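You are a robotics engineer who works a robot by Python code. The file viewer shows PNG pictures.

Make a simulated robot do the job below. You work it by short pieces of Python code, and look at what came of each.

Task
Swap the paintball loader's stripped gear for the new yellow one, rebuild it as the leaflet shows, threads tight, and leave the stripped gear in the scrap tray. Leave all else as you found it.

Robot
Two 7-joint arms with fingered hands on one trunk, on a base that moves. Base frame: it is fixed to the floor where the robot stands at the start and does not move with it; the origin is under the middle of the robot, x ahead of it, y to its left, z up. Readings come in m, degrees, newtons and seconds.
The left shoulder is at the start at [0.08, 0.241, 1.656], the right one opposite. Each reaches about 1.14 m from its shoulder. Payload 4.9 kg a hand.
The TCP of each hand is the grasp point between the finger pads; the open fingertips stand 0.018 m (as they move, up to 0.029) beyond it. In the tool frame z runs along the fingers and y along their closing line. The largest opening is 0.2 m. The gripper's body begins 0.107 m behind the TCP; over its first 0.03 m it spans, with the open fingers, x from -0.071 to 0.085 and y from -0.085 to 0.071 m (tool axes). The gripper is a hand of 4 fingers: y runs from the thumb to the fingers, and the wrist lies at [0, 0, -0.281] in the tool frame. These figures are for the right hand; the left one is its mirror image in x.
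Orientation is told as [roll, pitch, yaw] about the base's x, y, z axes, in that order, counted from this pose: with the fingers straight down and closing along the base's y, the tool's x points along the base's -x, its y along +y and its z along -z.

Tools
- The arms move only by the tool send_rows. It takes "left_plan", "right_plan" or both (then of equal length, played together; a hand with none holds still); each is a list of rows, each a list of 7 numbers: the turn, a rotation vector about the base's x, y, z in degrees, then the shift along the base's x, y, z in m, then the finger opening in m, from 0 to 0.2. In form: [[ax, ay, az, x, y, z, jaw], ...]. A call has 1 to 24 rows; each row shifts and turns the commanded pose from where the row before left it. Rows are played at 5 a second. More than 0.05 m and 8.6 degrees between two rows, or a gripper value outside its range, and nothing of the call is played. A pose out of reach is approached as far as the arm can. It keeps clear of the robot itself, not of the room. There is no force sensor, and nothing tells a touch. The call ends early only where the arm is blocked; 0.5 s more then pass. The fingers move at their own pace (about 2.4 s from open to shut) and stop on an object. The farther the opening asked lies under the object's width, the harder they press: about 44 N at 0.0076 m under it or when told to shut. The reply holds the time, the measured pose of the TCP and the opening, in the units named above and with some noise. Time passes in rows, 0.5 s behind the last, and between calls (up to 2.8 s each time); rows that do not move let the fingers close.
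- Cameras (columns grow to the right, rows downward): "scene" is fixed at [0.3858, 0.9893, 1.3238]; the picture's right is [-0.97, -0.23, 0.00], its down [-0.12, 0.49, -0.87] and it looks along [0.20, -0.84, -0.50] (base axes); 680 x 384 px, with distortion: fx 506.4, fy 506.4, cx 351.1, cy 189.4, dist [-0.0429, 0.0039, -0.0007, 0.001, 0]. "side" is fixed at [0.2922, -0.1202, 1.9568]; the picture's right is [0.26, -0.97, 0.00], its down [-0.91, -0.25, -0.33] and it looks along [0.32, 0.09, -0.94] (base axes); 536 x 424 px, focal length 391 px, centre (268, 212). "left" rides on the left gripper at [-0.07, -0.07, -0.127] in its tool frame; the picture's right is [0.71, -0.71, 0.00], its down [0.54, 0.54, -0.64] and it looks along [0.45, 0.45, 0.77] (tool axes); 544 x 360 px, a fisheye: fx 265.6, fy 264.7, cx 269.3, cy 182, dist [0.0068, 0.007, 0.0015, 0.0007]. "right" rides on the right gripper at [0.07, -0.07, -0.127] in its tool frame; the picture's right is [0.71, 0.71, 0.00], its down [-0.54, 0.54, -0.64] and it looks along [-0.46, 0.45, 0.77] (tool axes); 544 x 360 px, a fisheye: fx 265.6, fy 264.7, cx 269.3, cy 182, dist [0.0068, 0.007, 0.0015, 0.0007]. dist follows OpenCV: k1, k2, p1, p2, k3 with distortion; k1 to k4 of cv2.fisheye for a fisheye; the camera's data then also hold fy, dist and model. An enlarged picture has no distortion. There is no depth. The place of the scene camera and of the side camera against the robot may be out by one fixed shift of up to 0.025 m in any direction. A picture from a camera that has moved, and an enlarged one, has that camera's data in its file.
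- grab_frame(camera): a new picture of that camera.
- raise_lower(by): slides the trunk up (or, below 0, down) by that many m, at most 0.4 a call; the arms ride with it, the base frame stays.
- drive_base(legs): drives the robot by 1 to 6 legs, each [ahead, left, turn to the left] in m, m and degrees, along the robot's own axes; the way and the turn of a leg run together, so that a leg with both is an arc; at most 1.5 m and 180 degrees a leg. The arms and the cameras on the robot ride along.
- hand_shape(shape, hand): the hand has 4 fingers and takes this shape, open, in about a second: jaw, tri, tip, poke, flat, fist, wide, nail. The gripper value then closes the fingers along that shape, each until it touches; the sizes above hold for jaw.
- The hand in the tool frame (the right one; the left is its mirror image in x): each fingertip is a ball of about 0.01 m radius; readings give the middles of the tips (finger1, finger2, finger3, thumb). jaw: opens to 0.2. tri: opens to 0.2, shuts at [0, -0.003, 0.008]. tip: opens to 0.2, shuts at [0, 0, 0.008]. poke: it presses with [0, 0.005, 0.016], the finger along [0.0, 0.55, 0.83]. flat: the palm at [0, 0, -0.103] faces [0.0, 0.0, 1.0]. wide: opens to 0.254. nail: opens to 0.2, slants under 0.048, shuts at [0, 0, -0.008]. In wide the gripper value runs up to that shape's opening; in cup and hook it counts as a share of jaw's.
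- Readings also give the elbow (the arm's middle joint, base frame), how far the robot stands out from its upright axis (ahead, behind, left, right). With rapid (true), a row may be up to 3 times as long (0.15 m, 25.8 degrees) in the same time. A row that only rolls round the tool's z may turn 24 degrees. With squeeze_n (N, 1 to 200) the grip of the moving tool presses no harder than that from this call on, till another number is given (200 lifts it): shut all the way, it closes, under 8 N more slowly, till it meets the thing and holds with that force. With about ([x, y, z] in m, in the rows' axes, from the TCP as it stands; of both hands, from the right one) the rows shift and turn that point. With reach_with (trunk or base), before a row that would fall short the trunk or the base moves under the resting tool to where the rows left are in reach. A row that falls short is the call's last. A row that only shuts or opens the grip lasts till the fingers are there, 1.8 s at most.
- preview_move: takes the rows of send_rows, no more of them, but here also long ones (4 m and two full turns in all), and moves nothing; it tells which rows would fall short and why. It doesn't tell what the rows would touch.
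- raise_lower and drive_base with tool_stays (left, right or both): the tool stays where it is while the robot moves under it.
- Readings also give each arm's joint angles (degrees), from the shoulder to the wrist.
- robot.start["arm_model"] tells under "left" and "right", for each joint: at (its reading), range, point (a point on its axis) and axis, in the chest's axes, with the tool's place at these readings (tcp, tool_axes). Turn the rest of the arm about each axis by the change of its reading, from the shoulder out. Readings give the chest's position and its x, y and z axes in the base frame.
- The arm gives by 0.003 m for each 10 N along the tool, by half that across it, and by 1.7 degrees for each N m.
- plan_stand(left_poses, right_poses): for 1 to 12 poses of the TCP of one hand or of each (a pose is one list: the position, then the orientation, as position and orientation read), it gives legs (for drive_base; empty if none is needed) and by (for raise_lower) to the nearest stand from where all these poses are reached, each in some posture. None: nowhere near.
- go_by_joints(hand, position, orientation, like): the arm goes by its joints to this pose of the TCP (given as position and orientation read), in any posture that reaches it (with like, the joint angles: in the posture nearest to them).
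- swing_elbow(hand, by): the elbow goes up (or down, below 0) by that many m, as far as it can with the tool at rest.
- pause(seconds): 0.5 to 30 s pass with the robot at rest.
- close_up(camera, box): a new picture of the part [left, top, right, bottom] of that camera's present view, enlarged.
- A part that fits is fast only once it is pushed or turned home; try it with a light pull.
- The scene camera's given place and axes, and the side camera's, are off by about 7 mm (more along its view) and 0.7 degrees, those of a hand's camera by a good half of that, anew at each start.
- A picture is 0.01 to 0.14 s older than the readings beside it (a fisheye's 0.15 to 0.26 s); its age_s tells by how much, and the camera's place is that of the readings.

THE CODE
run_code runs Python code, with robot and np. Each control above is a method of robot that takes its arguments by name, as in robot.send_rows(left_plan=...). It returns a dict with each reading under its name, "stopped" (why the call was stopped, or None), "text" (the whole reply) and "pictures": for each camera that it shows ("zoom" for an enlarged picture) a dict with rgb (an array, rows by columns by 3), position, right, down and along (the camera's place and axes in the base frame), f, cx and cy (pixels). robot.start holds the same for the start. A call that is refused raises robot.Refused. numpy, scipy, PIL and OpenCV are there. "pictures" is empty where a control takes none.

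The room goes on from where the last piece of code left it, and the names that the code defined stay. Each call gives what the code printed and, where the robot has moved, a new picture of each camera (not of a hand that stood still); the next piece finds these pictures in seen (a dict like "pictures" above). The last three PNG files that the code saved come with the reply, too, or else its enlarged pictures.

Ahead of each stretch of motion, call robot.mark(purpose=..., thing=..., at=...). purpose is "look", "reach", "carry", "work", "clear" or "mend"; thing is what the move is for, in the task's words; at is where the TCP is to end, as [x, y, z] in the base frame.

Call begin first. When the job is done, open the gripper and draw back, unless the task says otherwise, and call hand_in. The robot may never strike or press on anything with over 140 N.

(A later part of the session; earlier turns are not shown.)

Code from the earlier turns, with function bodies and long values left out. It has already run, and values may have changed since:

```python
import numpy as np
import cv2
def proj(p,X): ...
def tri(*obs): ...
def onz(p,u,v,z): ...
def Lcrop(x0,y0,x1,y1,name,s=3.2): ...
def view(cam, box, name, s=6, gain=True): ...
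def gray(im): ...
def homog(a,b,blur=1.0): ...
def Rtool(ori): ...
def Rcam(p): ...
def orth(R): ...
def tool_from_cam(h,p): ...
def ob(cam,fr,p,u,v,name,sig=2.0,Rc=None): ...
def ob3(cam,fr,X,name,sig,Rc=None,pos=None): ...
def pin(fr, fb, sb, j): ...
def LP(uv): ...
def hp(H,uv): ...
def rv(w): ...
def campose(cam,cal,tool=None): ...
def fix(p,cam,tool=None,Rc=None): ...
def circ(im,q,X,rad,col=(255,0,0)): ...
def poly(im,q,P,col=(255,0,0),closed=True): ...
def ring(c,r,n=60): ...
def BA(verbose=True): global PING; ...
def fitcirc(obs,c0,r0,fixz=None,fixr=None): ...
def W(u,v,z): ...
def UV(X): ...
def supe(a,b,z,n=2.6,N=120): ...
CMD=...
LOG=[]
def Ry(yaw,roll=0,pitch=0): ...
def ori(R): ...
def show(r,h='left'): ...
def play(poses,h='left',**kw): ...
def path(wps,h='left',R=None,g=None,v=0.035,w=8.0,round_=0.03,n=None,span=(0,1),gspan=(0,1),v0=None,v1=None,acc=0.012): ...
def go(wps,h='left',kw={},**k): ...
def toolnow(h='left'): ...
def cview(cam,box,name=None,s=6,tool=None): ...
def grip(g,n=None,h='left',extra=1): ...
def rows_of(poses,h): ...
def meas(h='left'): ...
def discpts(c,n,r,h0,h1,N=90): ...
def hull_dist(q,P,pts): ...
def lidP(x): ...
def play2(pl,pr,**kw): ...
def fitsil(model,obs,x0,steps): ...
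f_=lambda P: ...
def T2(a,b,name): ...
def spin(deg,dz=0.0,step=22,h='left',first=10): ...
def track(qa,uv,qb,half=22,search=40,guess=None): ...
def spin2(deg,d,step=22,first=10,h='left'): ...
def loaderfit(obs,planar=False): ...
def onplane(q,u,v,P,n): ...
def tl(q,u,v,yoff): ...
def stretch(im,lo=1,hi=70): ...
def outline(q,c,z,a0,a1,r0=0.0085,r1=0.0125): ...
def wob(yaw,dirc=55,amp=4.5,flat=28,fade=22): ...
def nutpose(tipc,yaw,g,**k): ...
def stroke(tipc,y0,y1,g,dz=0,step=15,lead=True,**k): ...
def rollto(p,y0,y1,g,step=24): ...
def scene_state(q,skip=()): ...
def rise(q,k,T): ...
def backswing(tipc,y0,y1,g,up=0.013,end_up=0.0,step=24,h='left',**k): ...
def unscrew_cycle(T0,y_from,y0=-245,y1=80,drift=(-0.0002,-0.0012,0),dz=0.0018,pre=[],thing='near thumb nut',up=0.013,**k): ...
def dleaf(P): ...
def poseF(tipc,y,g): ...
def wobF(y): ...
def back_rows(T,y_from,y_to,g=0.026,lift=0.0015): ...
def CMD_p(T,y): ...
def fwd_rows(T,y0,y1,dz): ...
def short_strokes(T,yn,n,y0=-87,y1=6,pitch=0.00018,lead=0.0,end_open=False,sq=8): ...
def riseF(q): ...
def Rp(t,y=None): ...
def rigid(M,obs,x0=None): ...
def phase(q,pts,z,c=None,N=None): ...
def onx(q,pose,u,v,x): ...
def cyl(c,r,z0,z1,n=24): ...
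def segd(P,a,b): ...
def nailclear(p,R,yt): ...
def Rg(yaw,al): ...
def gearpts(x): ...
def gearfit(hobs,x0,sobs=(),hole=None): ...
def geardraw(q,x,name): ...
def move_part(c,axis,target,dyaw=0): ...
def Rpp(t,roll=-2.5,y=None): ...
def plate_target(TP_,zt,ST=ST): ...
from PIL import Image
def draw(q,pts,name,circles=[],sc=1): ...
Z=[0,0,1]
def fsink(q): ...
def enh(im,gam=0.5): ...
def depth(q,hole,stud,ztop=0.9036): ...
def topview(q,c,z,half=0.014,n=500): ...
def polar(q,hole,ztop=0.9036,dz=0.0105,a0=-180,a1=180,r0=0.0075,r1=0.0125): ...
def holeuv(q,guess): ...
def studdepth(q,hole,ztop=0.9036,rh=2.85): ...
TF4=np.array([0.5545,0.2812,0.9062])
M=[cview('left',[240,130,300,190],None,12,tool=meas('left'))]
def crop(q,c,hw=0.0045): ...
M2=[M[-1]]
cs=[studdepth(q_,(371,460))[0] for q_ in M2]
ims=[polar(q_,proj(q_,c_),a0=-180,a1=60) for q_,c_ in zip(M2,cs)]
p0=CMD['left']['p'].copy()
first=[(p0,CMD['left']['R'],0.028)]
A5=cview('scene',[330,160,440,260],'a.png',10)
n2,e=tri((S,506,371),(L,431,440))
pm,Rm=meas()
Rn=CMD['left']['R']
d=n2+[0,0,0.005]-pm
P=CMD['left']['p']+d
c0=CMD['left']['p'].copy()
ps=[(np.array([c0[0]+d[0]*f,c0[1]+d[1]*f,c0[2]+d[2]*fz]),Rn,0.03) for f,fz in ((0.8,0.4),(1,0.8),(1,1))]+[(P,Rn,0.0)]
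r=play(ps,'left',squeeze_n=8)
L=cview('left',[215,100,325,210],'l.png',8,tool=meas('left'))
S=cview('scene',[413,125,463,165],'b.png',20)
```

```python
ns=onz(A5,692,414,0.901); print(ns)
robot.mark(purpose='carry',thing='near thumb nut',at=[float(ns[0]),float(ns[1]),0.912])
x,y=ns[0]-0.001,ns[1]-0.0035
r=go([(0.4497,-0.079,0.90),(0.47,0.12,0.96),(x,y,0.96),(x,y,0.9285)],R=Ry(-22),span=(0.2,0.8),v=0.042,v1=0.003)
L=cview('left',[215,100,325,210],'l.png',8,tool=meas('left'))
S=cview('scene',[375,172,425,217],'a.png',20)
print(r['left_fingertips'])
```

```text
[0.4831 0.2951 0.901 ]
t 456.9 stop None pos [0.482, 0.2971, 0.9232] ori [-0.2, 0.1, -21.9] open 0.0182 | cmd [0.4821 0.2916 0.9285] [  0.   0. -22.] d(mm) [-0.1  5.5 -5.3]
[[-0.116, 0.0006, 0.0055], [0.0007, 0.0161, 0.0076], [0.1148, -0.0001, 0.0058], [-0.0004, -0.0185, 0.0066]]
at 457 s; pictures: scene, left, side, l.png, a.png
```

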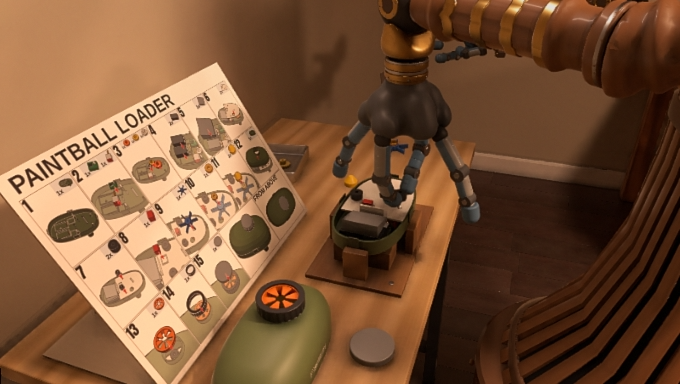

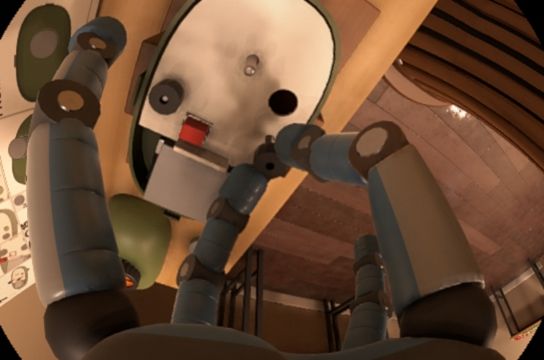

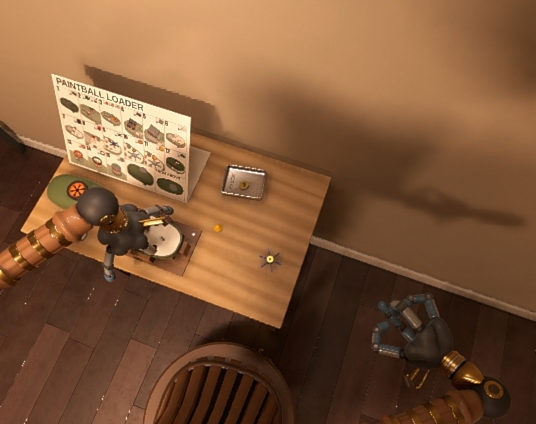

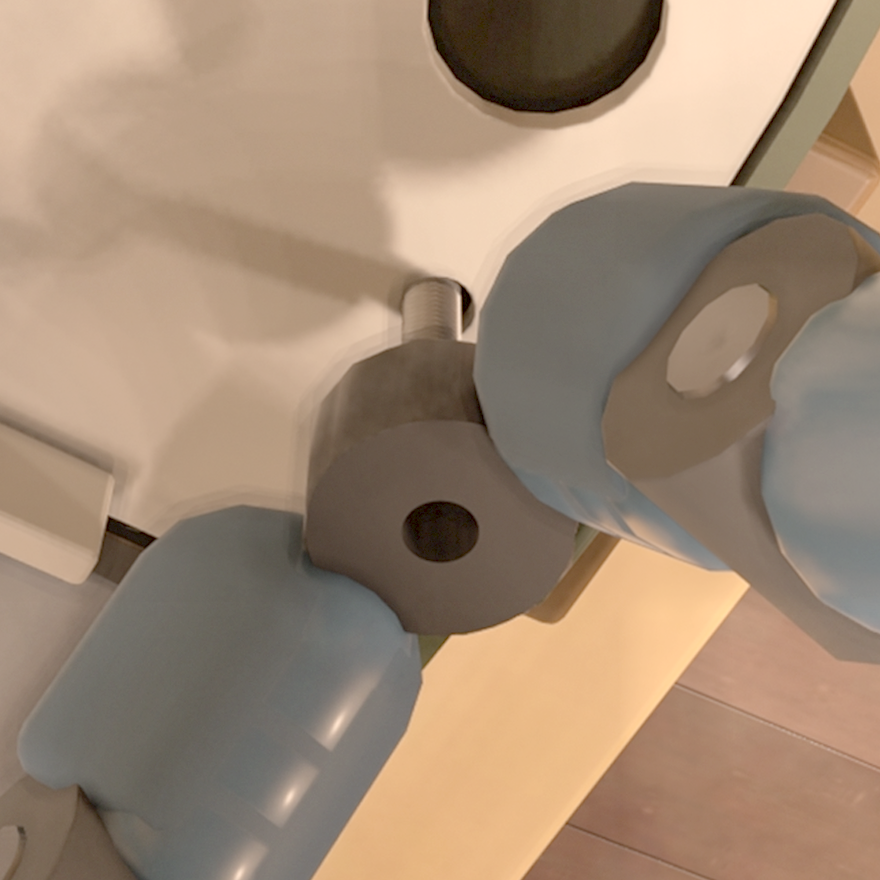

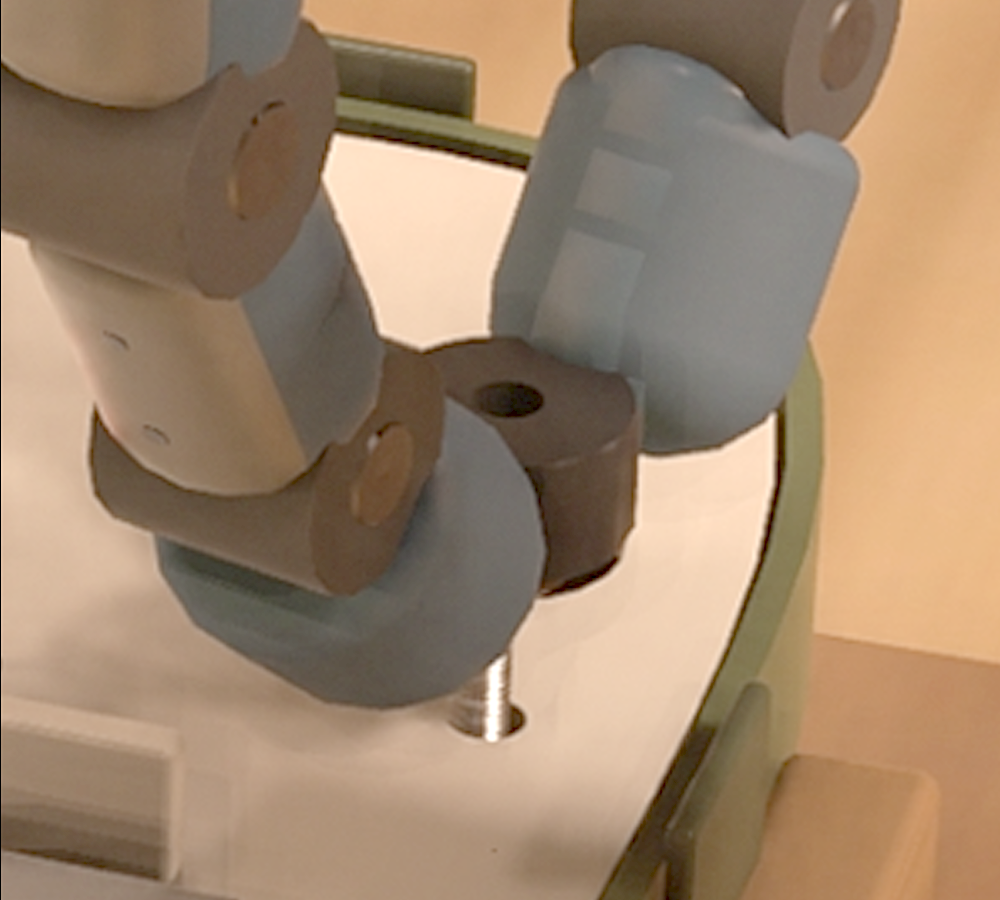

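```python
nt,e1=tri((S,508,399),(L,440,531)); sb,e2=tri((S,480,723),(L,432,304))
pm,Rm=meas()
print('nut top',nt,e1,'in tool',Rm.T@(nt-pm)); print('stud base',sb,e2,'on z',onz(S,480,723,0.8885),onz(L,432,304,0.8885)); print('offset',(nt-sb)*1000)
cs=[(nt,0.0102,Z),(nt,0.00285,Z),(nt-[0,0,0.0105],0.0102,Z),(nt-[0,0,0.0143],0.0055,Z),(sb,0.0025,Z),(sb+[0,0,0.0105],0.0025,Z)]
draw(S,[],'a.png',cs); draw(L,[],'l.png',cs)
```

```text
nut top [0.4823 0.2956 0.9188] [0.0004, 0.0004] in tool [-0.0008 -0.0012  0.0044]
stud base [0.4833 0.2947 0.8881] [0.0003, 0.0003] on z [0.4829 0.2952 0.8885] [0.4837 0.2945 0.8885]
offset [-1.0021  0.9484 30.671 ]
at 457 s; pictures: a.png, l.png
```

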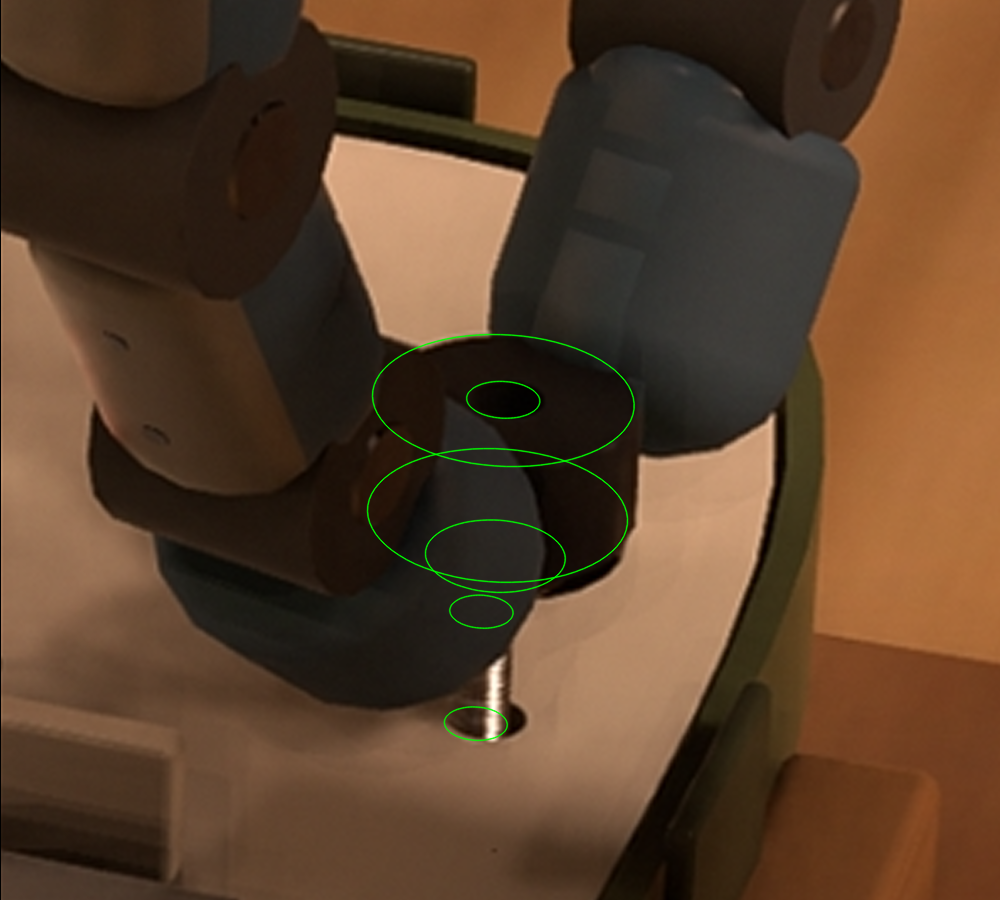

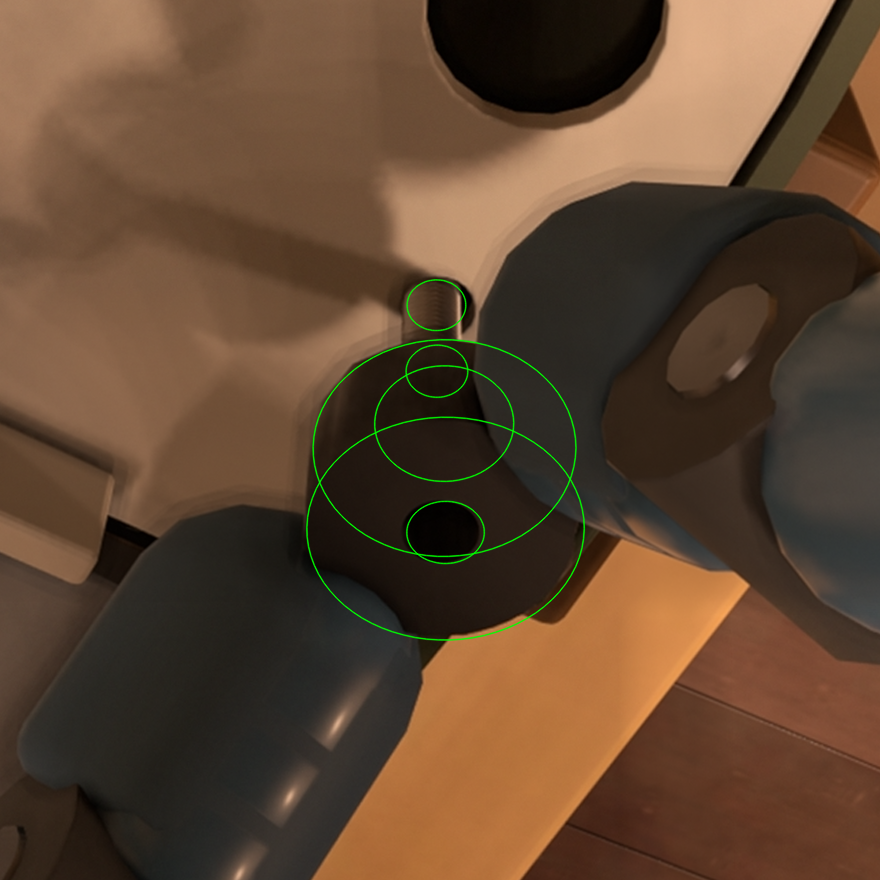

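```python
Rn=CMD['left']['R']; c0=CMD['left']['p'].copy()
r=play([(c0+np.array(d),Rn,0.0) for d in [(0.0007,-0.0008,-0.001),(0.0011,-0.0013,-0.002)]],'left')
L2=cview('left',[215,100,325,210],'l.png',8,tool=meas('left'))
S2=cview('scene',[375,172,425,217],'a.png',20)
uv,sh,sc=track(S,(508,399),S2,half=40,search=60); print(uv,sc)
uv2,sh2,sc2=track(L,(432,304),L2,half=30,search=50,guess=(432,310)); print(uv2,sc2)
nt2,e1=tri((S2,*uv),(L2,440,531)); sb2,e2=tri((S2,480,723),(L2,*uv2)); print(nt2,e1,sb2,e2,'offset',(nt2-sb2)*1000)
```

```text
t 457.8 stop None pos [0.4815, 0.2949, 0.9225] ori [-0.2, 0.1, -21.9] open 0.0181 | cmd [0.4832 0.2903 0.9265] [  0.   0. -22.] d(mm) [-1.7  4.6 -4. ]
[512.8356 407.284 ] 0.85
[427.7773 340.3344] 0.72
[0.4818 0.2941 0.9172] [0.0001, 0.0001] [0.4826 0.2954 0.8886] [0.0003, 0.0003] offset [-0.8017 -1.2854 28.5532]
at 458 s; pictures: scene, side, l.png, a.png
```

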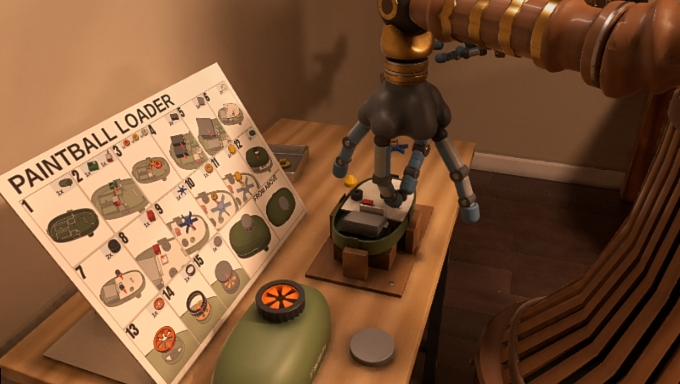

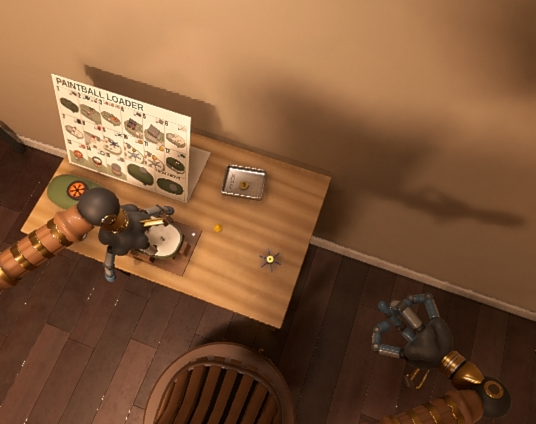

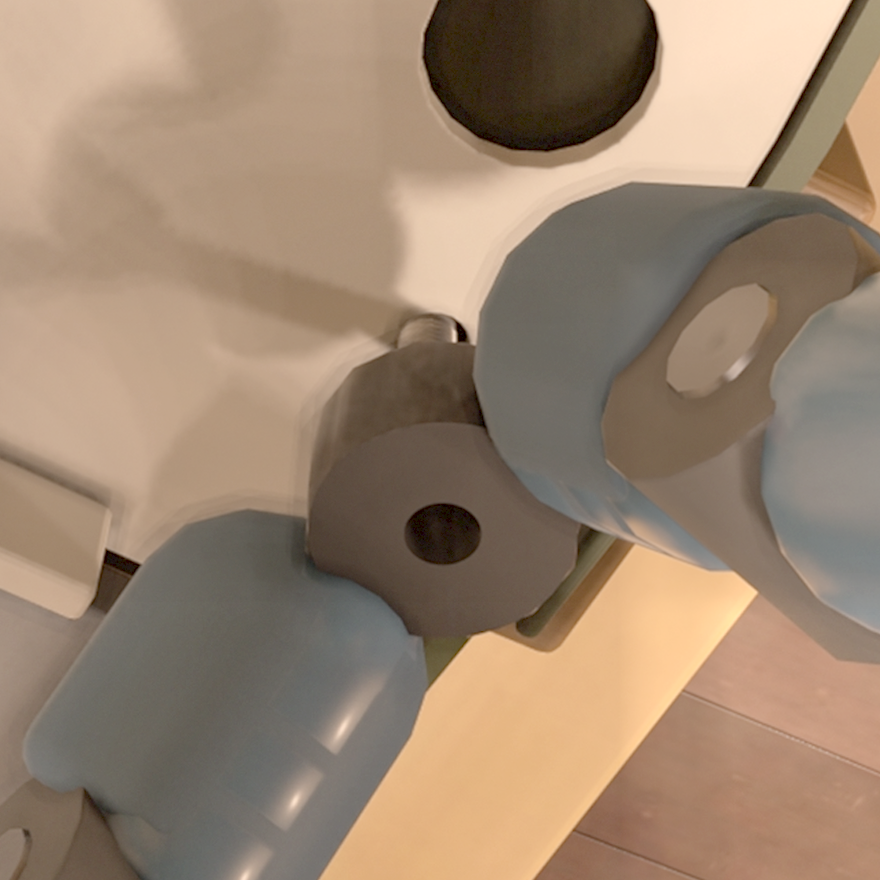

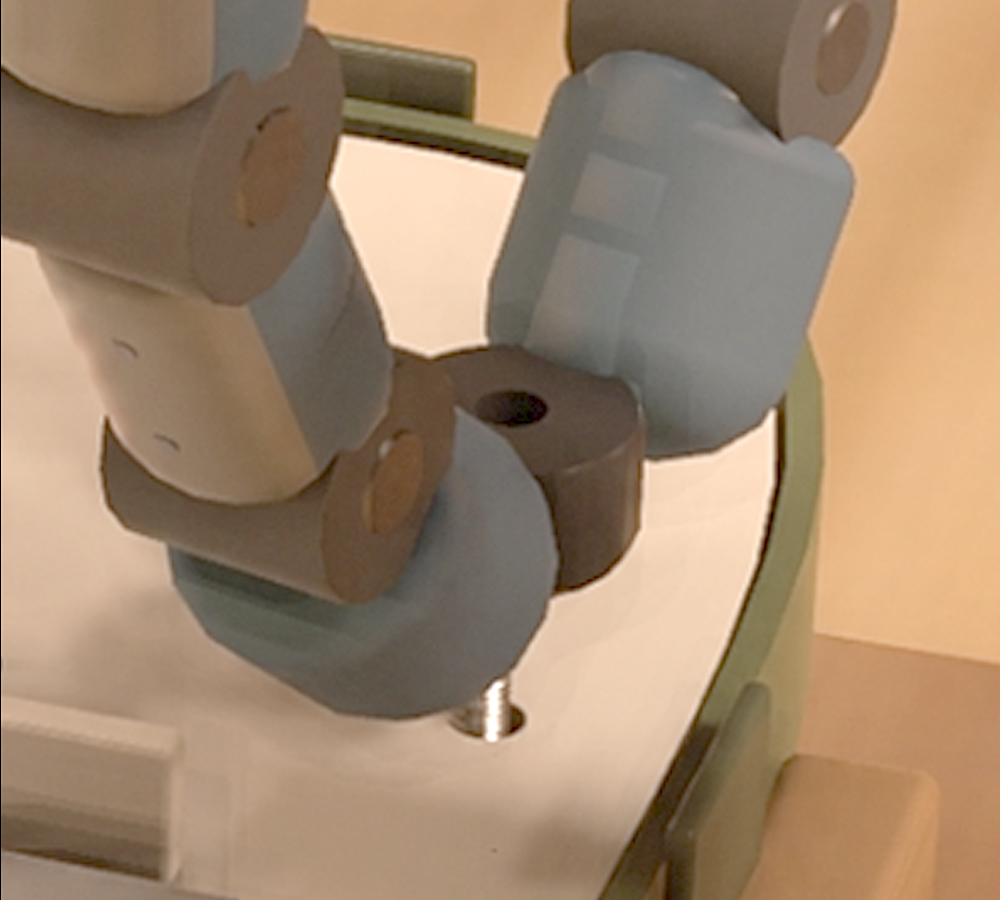

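```python
c0=CMD['left']['p'].copy()
r=play([(c0+np.array(d),Rn,0.0) for d in [(0.0008,0.0008,0),(0.0008,0.0008,-0.001),(0.0008,0.0008,-0.0025),(0.0008,0.0008,-0.0045)]],'left')
L3=cview('left',[215,100,325,210],'l.png',8,tool=meas('left'))
S3=cview('scene',[375,172,425,217],'a.png',20)
uv,sh,sc=track(S2,(513,407),S3,half=40,search=80); print(uv,sc)
nt3,e1=tri((S3,*uv),(L3,442,533)); print(nt3,e1,'offset',(nt3-sb2)*1000,r['left_fingertips'])
```

```text
t 458.9 stop None pos [0.4828, 0.2964, 0.9176] ori [-0.2, 0.1, -21.9] open 0.0182 | cmd [0.484  0.2911 0.922 ] [  0.   0. -22.] d(mm) [-1.2  5.3 -4.4]
[489.9902 450.8301] 0.88
[0.4833 0.2949 0.9135] [0.0001, 0.0001] offset [ 0.6899 -0.489  24.8438] [[-0.116, 0.0006, 0.0055], [-0.0009, 0.0158, 0.0076], [0.1148, -0.0001, 0.0058], [-0.0004, -0.0185, 0.0066]]
at 459 s; pictures: scene, left, side, l.png, a.png
```

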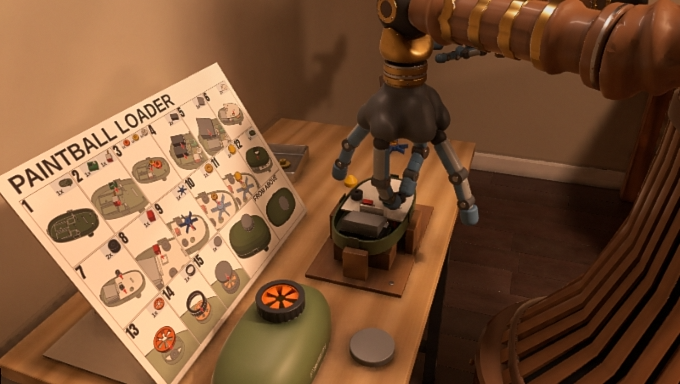

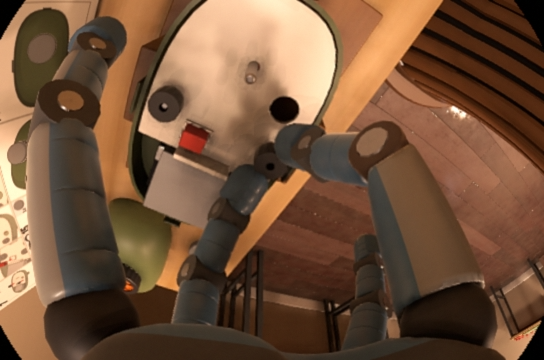

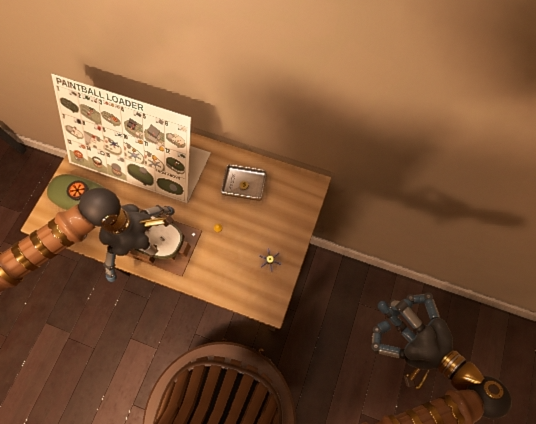

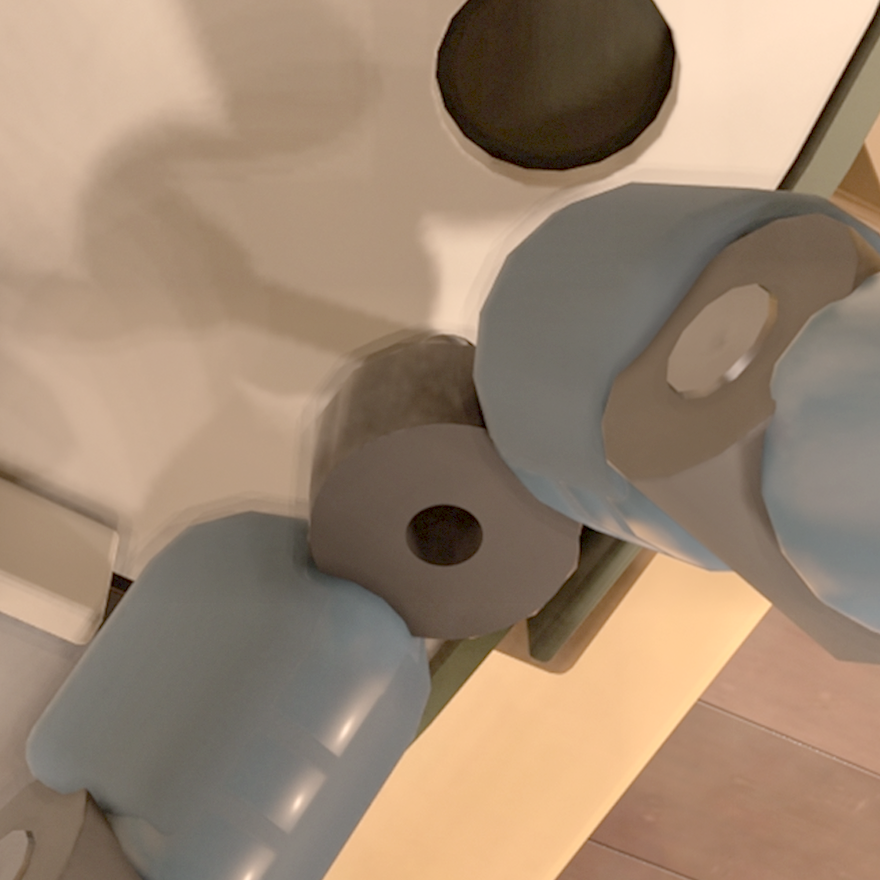

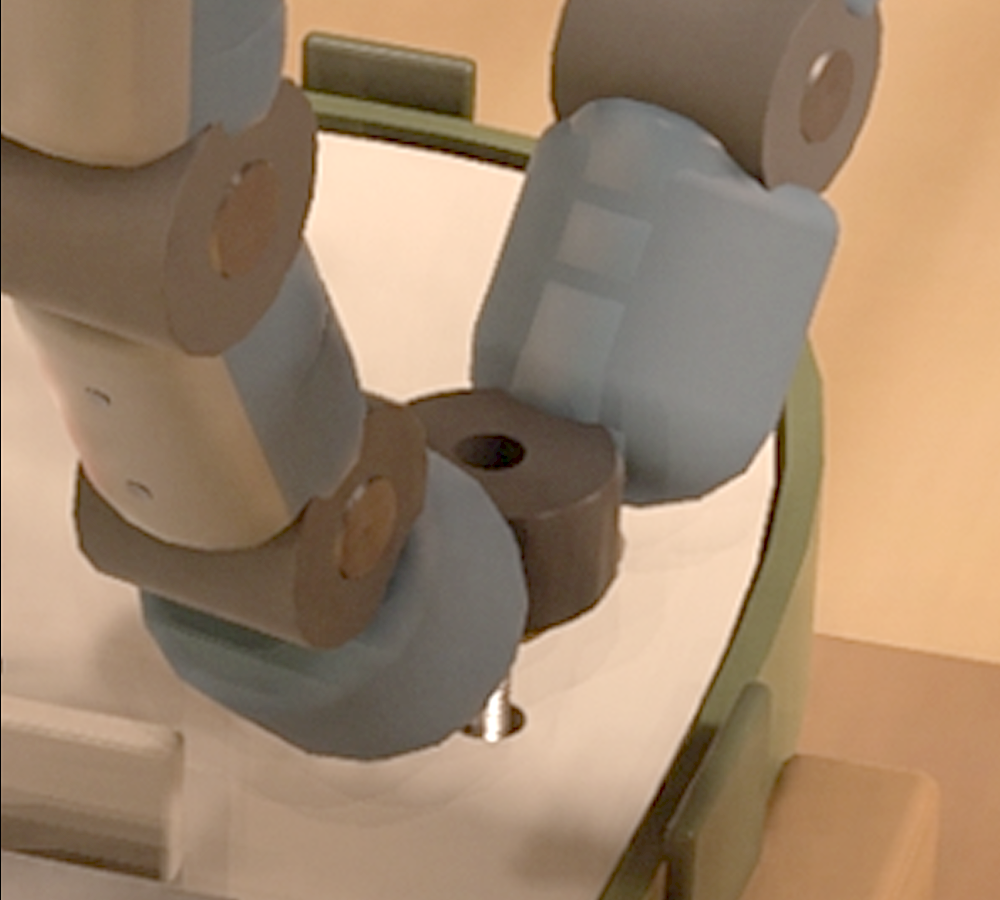

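```python
c0=CMD['left']['p'].copy()
r=play([(c0+np.array(d),Rn,0.0) for d in [(-0.0002,0,-0.002),(-0.0002,0,-0.004),(-0.0002,0,-0.0058),(-0.0002,0,-0.007)]],'left')
L3=cview('left',[215,100,325,210],'l.png',8,tool=meas('left'))
S4n=cview('scene',[375,172,425,217],'a.png',20)
uv,sh,sc=track(S3,(490,451),S4n,half=40,search=110); print(uv,sc)
nt3,e1=tri((S4n,*uv),(L3,444,535)); pm,Rm=meas(); print(nt3,e1,'offset',(nt3-sb2)*1000,'in tool',Rm.T@(nt3-pm),r['left_fingertips'])
for h,c,r_ in LOG:
    if h=='left' and 100<r_['time_s']<166 and c['p'][2]<0.925:
        print(r_['time_s'],c['p'],ori(c['R']).round(0),c['g'],((np.array(r_['left_position'])-c['p'])*1000).round(1),r_['left_joint angles'])
print(r['left_joint angles'],[l for l in r['text'].split('\n') if 'allow' in l])
```

```text
t 460.0 stop None pos [0.4827, 0.2958, 0.912] ori [-0.2, 0.1, -21.9] open 0.0184 | cmd [0.4838 0.2911 0.915 ] [  0.   0. -22.] d(mm) [-1.1  4.7 -3. ]
[486.3745 519.8146] 0.85
[0.483  0.2949 0.9072] [0.0002, 0.0002] offset [ 0.4396 -0.4994 18.5762] in tool [-0.0007 -0.0007  0.0048] [[-0.116, 0.0006, 0.0055], [-0.0001, 0.0158, 0.0073], [0.1148, -0.0001, 0.0058], [-0.0004, -0.0185, 0.0066]]
102.0 [0.485  0.2915 0.9097] [  0.   0. 174.] 0.03 [-0.5  2.8 -0.1] [18.5, -6.5, -9.8, 100.0, -1.2, -93.5, -105.0]
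103.7 [0.485  0.2915 0.9097] [  0.   0. 174.] 0.0 [-0.6  2.7 -0.5] [18.5, -6.6, -9.8, 99.9, -1.2, -93.5, -105.0]
105.0 [0.485  0.2915 0.91  ] [   0.    0. -136.] 0.0 [-1.9  3.3 -1.5] [21.0, -6.5, -12.1, 99.8, -1.6, -93.6, -55.2]
106.1 [0.485  0.2915 0.91  ] [   0.    0. -136.] 0.0148 [-0.5  1.1 -0.6] [20.9, -6.5, -12.0, 99.8, -1.5, -93.7, -55.5]
108.6 [0.4855 0.2915 0.911 ] [  0.   0. -30.] 0.0148 [-5.5  2.2 -0.9] [32.1, -7.2, -21.5, 100.3, -2.5, -93.8, 49.3]
111.8 [0.4855 0.2915 0.924 ] [  0.   0. 125.] 0.028 [-1.8  2.2 -1.1] [18.1, -6.5, -9.2, 101.9, -0.8, -95.6, -154.3]
112.9 [0.4854 0.2901 0.9108] [  0.   0. 125.] 0.025 [-0.8  1.8  0. ] [17.9, -6.7, -9.3, 100.3, -0.9, -93.5, -153.8]
114.2 [0.4854 0.2901 0.9108] [  0.   0. 125.] 0.0 [-2.8  3.  -0.5] [17.9, -6.7, -9.3, 100.2, -0.9, -93.4, -153.7]
116.9 [0.4854 0.2899 0.911 ] [  0.   1. -80.] 0.0 [-2.3  1.6  1.3] [30.3, -6.8, -21.1, 100.0, -3.6, -94.0, 0.6]
119.5 [0.4855 0.2895 0.9108] [ 0. -4. 72.] 0.0 [-2.   2.4 -0.3] [44.4, -9.6, -34.1, 101.2, -9.3, -91.0, 151.2]
120.2 [0.4855 0.2895 0.9138] [ 0. -4. 72.] 0.0 [-2.   2.7 -2.7] [44.3, -9.5, -34.1, 101.3, -9.3, -91.2, 150.9]
125.3 [0.4854 0.2897 0.9115] [  0.   0. 115.] 0.027 [-1.9  2.7 -1.2] [18.1, -6.6, -9.6, 100.2, -1.2, -93.6, -163.8]
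126.5 [0.4857 0.2908 0.912 ] [  0.   0. 115.] 0.0 [-1.4  2.1 -1.2] [18.1, -6.5, -9.6, 100.1, -1.1, -93.5, -163.7]
126.9 [0.4857 0.2908 0.912 ] [  0.   0. 115.] 0.0 [-1.4  2.1 -1.2] [18.1, -6.5, -9.5, 100.1, -1.1, -93.5, -163.7]
131.3 [0.4854 0.289  0.9138] [ 0. -4. 80.] 0.0 [-0.9  2.7 -1.5] [48.9, -9.6, -38.0, 101.1, -9.9, -91.8, 158.2]
132.1 [0.4854 0.289  0.9168] [ 0. -4. 80.] 0.0 [-0.4  2.8 -2.4] [48.8, -9.7, -38.0, 101.5, -9.9, -92.1, 157.9]
138.0 [0.4857 0.2906 0.9122] [  0.   0. 115.] 0.0 [-1.4  3.1 -0.4] [22.9, -6.7, -13.7, 100.2, -1.7, -93.7, -164.3]
142.5 [0.4854 0.2888 0.9142] [ 0. -4. 80.] 0.0 [-1.8  3.9 -0.6] [54.6, -10.6, -42.3, 101.2, -11.2, -91.4, 157.2]
143.2 [0.4854 0.2888 0.9167] [ 0. -4. 80.] 0.0 [-1.3  3.9 -1.2] [54.5, -10.6, -42.2, 101.6, -11.2, -91.8, 156.9]
149.1 [0.4855 0.2898 0.912 ] [  0.   0. 115.] 0.0 [-1.9  3.5 -0.9] [25.7, -6.8, -16.2, 100.3, -1.9, -93.7, -164.5]
153.6 [0.4854 0.2882 0.9145] [ 0. -4. 80.] 0.0 [-1.6  3.2 -1.1] [61.8, -11.9, -47.9, 101.1, -12.9, -91.2, 155.4]
159.4 [0.4855 0.2895 0.9125] [  0.   0. 115.] 0.0 [-1.4  2.8 -1.8] [29.4, -6.9, -19.6, 100.3, -2.4, -93.7, -165.0]
163.9 [0.4854 0.2886 0.915 ] [ 0. -4. 80.] 0.0 [-0.9  1.3 -2. ] [67.0, -13.0, -51.4, 101.0, -14.1, -90.8, 153.4]
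[86.3, 41.8, -116.1, 110.8, 36.9, -89.4, 104.6] ["left joints allow a turn about the tool's z of: [320.0, -90.0]"]
at 460 s; pictures: scene, left, side, l.png, a.png
```

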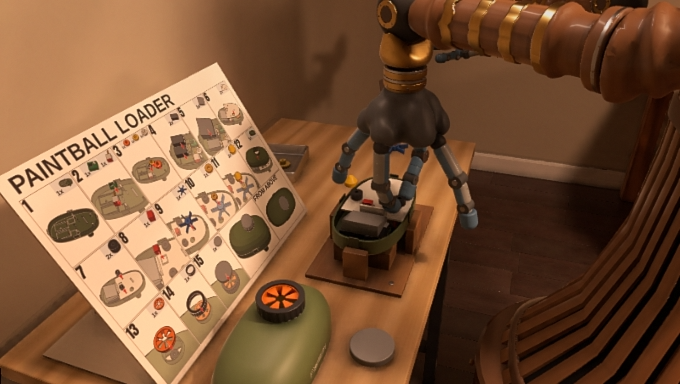

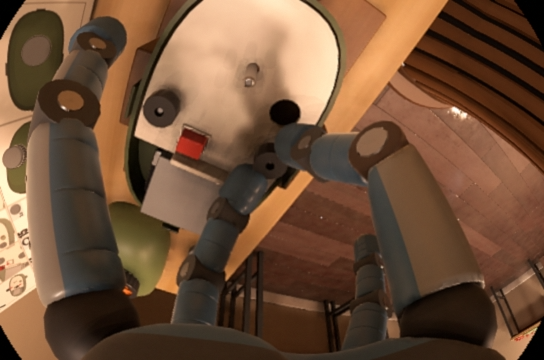

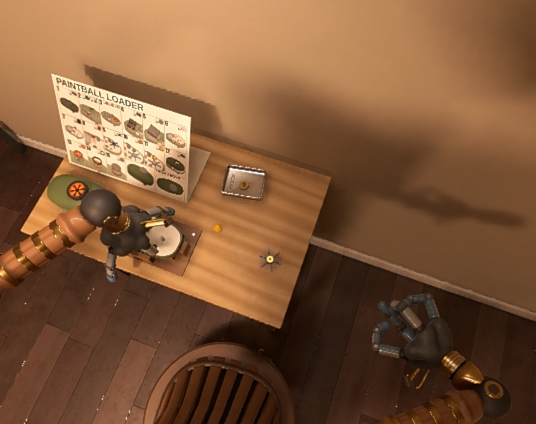

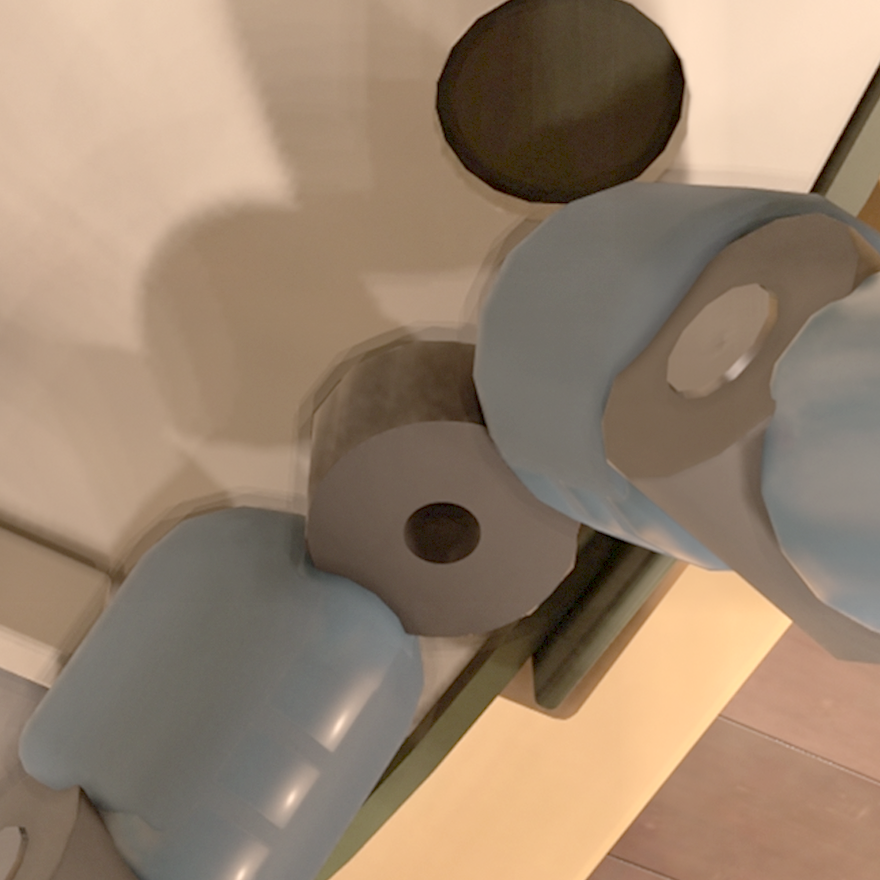

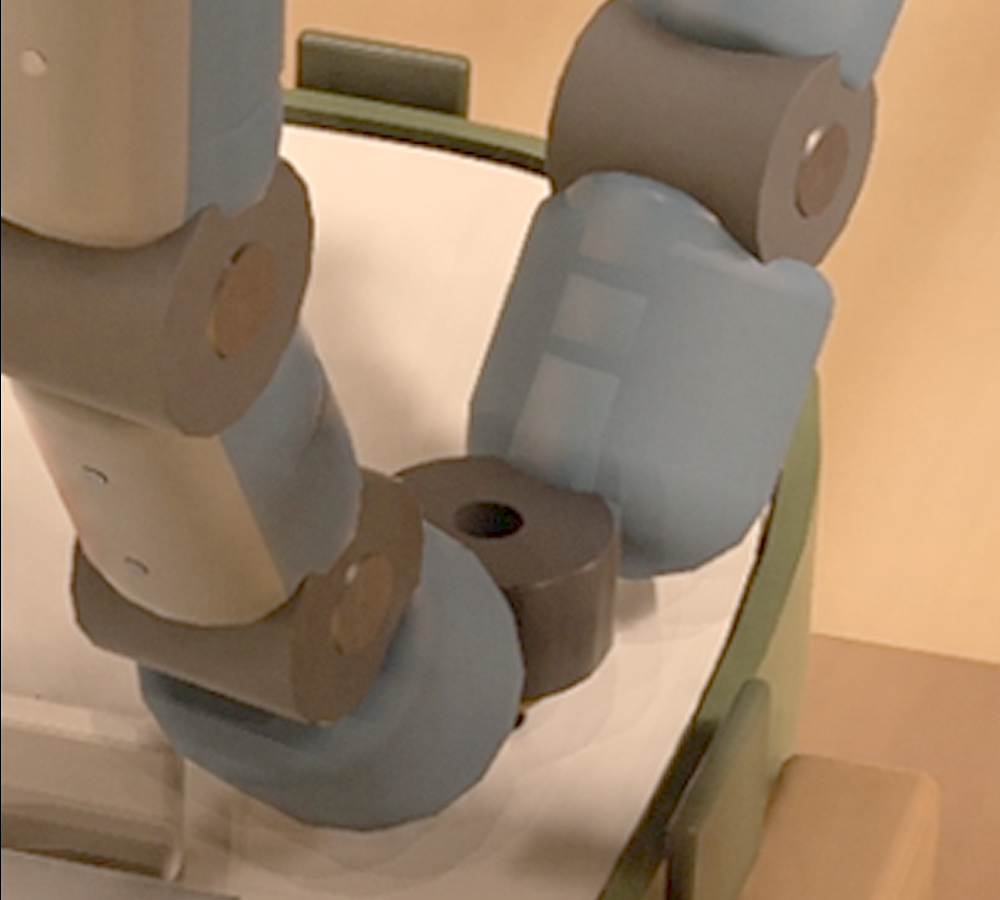

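```python
off=np.array([-0.0007,-0.0007,0]); t0=CMD['left']['p']+CMD['left']['R']@np.array([0,0,0.008]); NN=t0+Ry(-22)@off; print(NN)
ys=np.r_[-26,np.linspace(-22,-290,16)[1:]]
ps=[nutpose(NN-Ry(y)@off+[0,0,-0.0008*min(1,(-22-y)/90)],y,0.0) for y in ys]
pv=robot.preview_move(left_plan=rows_of(ps,'left')); print(pv['text'])
print([ (round(y),round(wob(y),1)) for y in ys])
```

```text
[0.4842 0.2901 0.907 ]
every row is in reach
left fingertips at the last pose, as now bent (base frame): [[0.522, 0.403, 0.913], [0.468, 0.3, 0.903], [0.443, 0.187, 0.895], [0.5, 0.289, 0.903]]
[(-26, np.float64(0.0)), (-40, np.float64(0.0)), (-58, np.float64(0.0)), (-76, np.float64(0.1)), (-93, np.float64(3.8)), (-111, np.float64(4.5)), (-129, np.float64(4.5)), (-147, np.float64(4.5)), (-165, np.float64(2.1)), (-183, np.float64(0.0)), (-201, np.float64(0.0)), (-219, np.float64(0.0)), (-236, np.float64(0.0)), (-254, np.float64(0.0)), (-272, np.float64(-3.5)), (-290, np.float64(-4.5))]
at 460 s; pictures: scene, side
```

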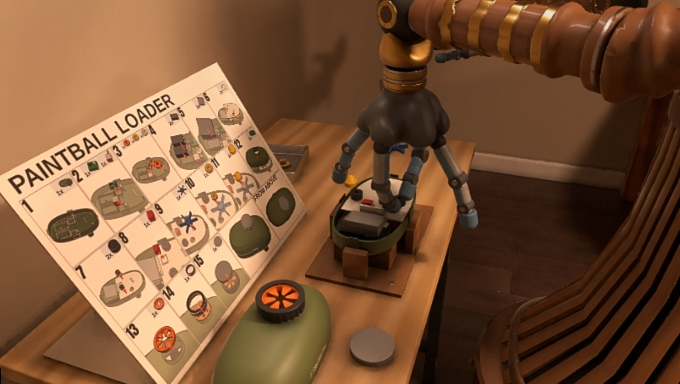

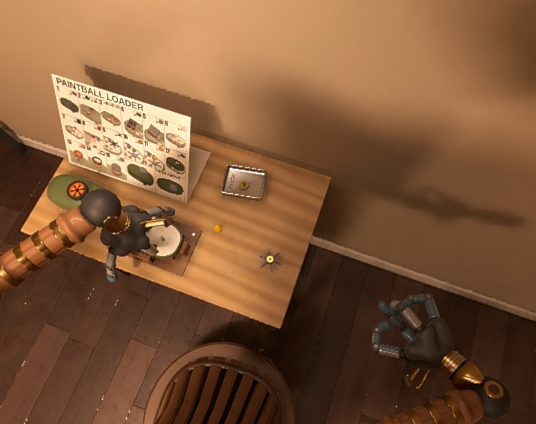

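```python
robot.mark(purpose='work',thing='near thumb nut',at=[0.483,0.295,0.911])
ys=np.r_[-26,np.linspace(-22,-250,14)[1:]]
ps=[nutpose(NN-Ry(y)@off+[0,0,-0.0008*min(1,(-22-y)/90)],y,0.0) for y in ys]
r=play(ps,'left',rapid=True); print(r['left_fingertips'],r['left_joint angles'])
L=cview('left',[215,100,325,210],'l.png',8,tool=meas('left'))
A=cview('scene',[330,160,440,260],'a.png',10)
```

```text
t 463.3 stop None pos [0.4828, 0.2945, 0.9104] ori [-0.1, 0.1, 109.6] open 0.0186 | cmd [0.4838 0.2893 0.9142] [  0.   0. 110.] d(mm) [-1.   5.2 -3.8]
[[-0.116, 0.0006, 0.0055], [-0.0001, 0.0158, 0.0073], [0.1148, -0.0001, 0.0058], [-0.0004, -0.0185, 0.0066]] [57.8, 76.9, -135.6, 110.9, 55.8, -55.2, -90.7]
at 463 s; pictures: scene, left, side, l.png, a.png
```

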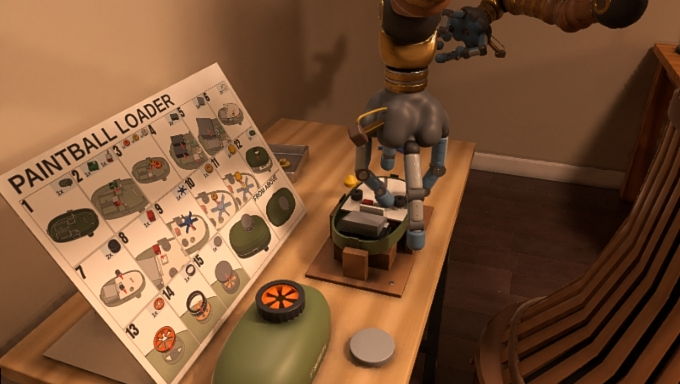

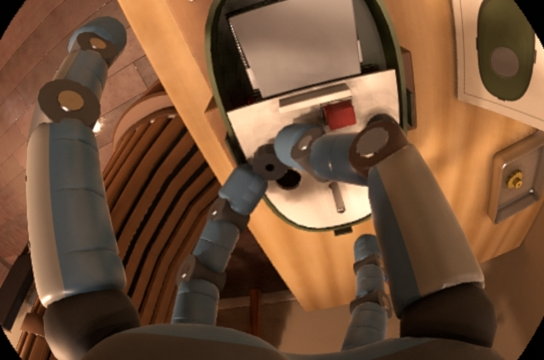

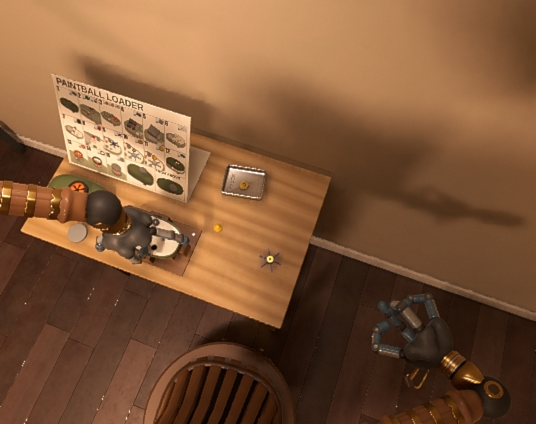

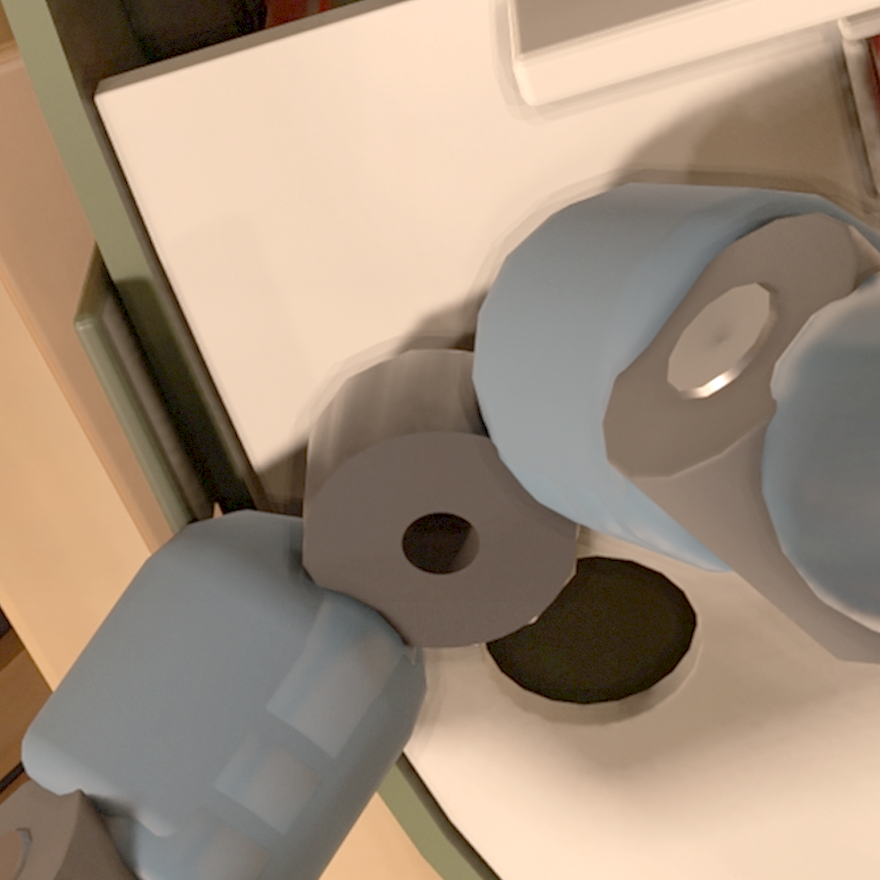

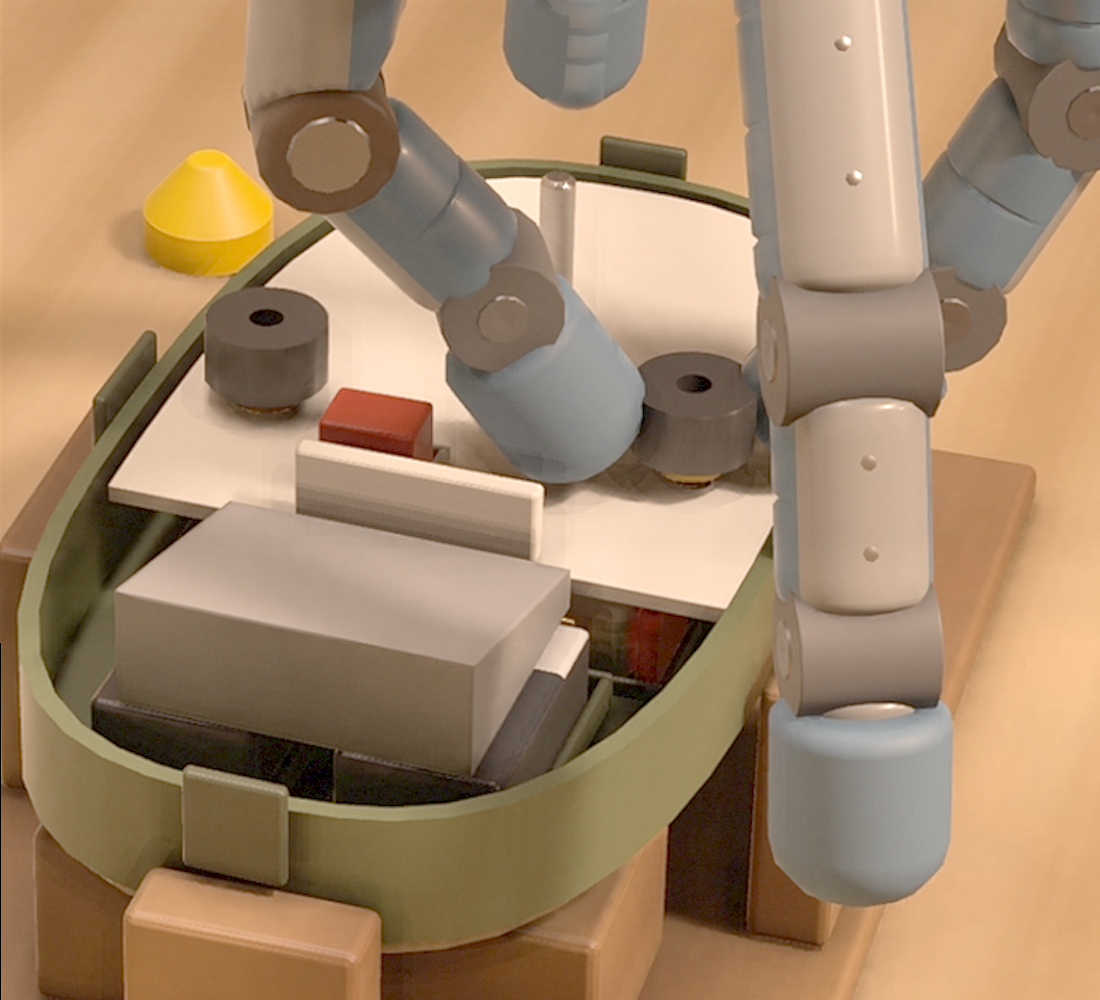

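```python
def screw_cycle(T0,y_from,y0=60,y1=-250,dz=-0.0006,sq=8,up=0.011):
    ps=backswing(T0,y_from,y0,0.027,up=up)
    r=play(ps+[nutpose(T0,y0,0.0)],'left',rapid=True,squeeze_n=sq)
    if r['stopped']: return r
    print(r['left_fingertips'])
    r=play(stroke(T0,y0,y1,0.0,dz=dz,step=18),'left',rapid=True); print(r['left_fingertips'],r['left_joint angles']); return r
TN=np.array([0.484,0.2898,0.9066])
pv=robot.preview_move(left_plan=rows_of(backswing(TN,-250,60,0.027,up=0.011),'left')); print(pv['text'])
r=screw_cycle(TN,-250)
L=cview('left',[215,100,325,210],'l.png',8,tool=meas('left'))
A1_=cview('scene',[330,160,440,260],'a.png',10)
print(track(A,(693,383),A1_,half=22,search=30),track(A,(266,317),A1_,half=22,search=30))
```

```text
every row is in reach
left fingertips at the last pose, as now bent (base frame): [[0.541, 0.394, 0.913], [0.47, 0.302, 0.903], [0.426, 0.195, 0.896], [0.499, 0.285, 0.904]]
t 468.9 stop None pos [0.4828, 0.2946, 0.9117] ori [-0.1, -4.2, 60.0] open 0.0195 | cmd [0.4837 0.2893 0.9146] [ 0.  -4.5 60. ] d(mm) [-0.9  5.3 -2.9]
[[-0.1337, -0.0003, -0.0039], [0.0001, 0.0169, 0.0073], [0.1336, -0.0001, -0.0028], [-0.0003, -0.0164, 0.0065]]
t 473.1 stop None pos [0.4832, 0.2998, 0.9101] ori [0.2, -0.1, 109.5] open 0.0175 | cmd [0.484  0.2898 0.914 ] [  0.   0. 110.] d(mm) [-0.8 10.  -3.9]
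[[-0.115, 0.0005, 0.0066], [-0.0082, 0.0117, 0.0033], [0.1167, 0.0, 0.0059], [0.0003, -0.0139, 0.006]] [58.9, 76.2, -134.7, 110.8, 55.9, -56.5, -92.2]
(array([690.7974, 377.7654]), array([-2.024 , -5.0932], dtype=float32), 0.85) (array([260.8917, 315.7767]), array([-4.8992, -1.053 ], dtype=float32), 0.99)
at 473 s; pictures: scene, left, side, l.png, a.png
```

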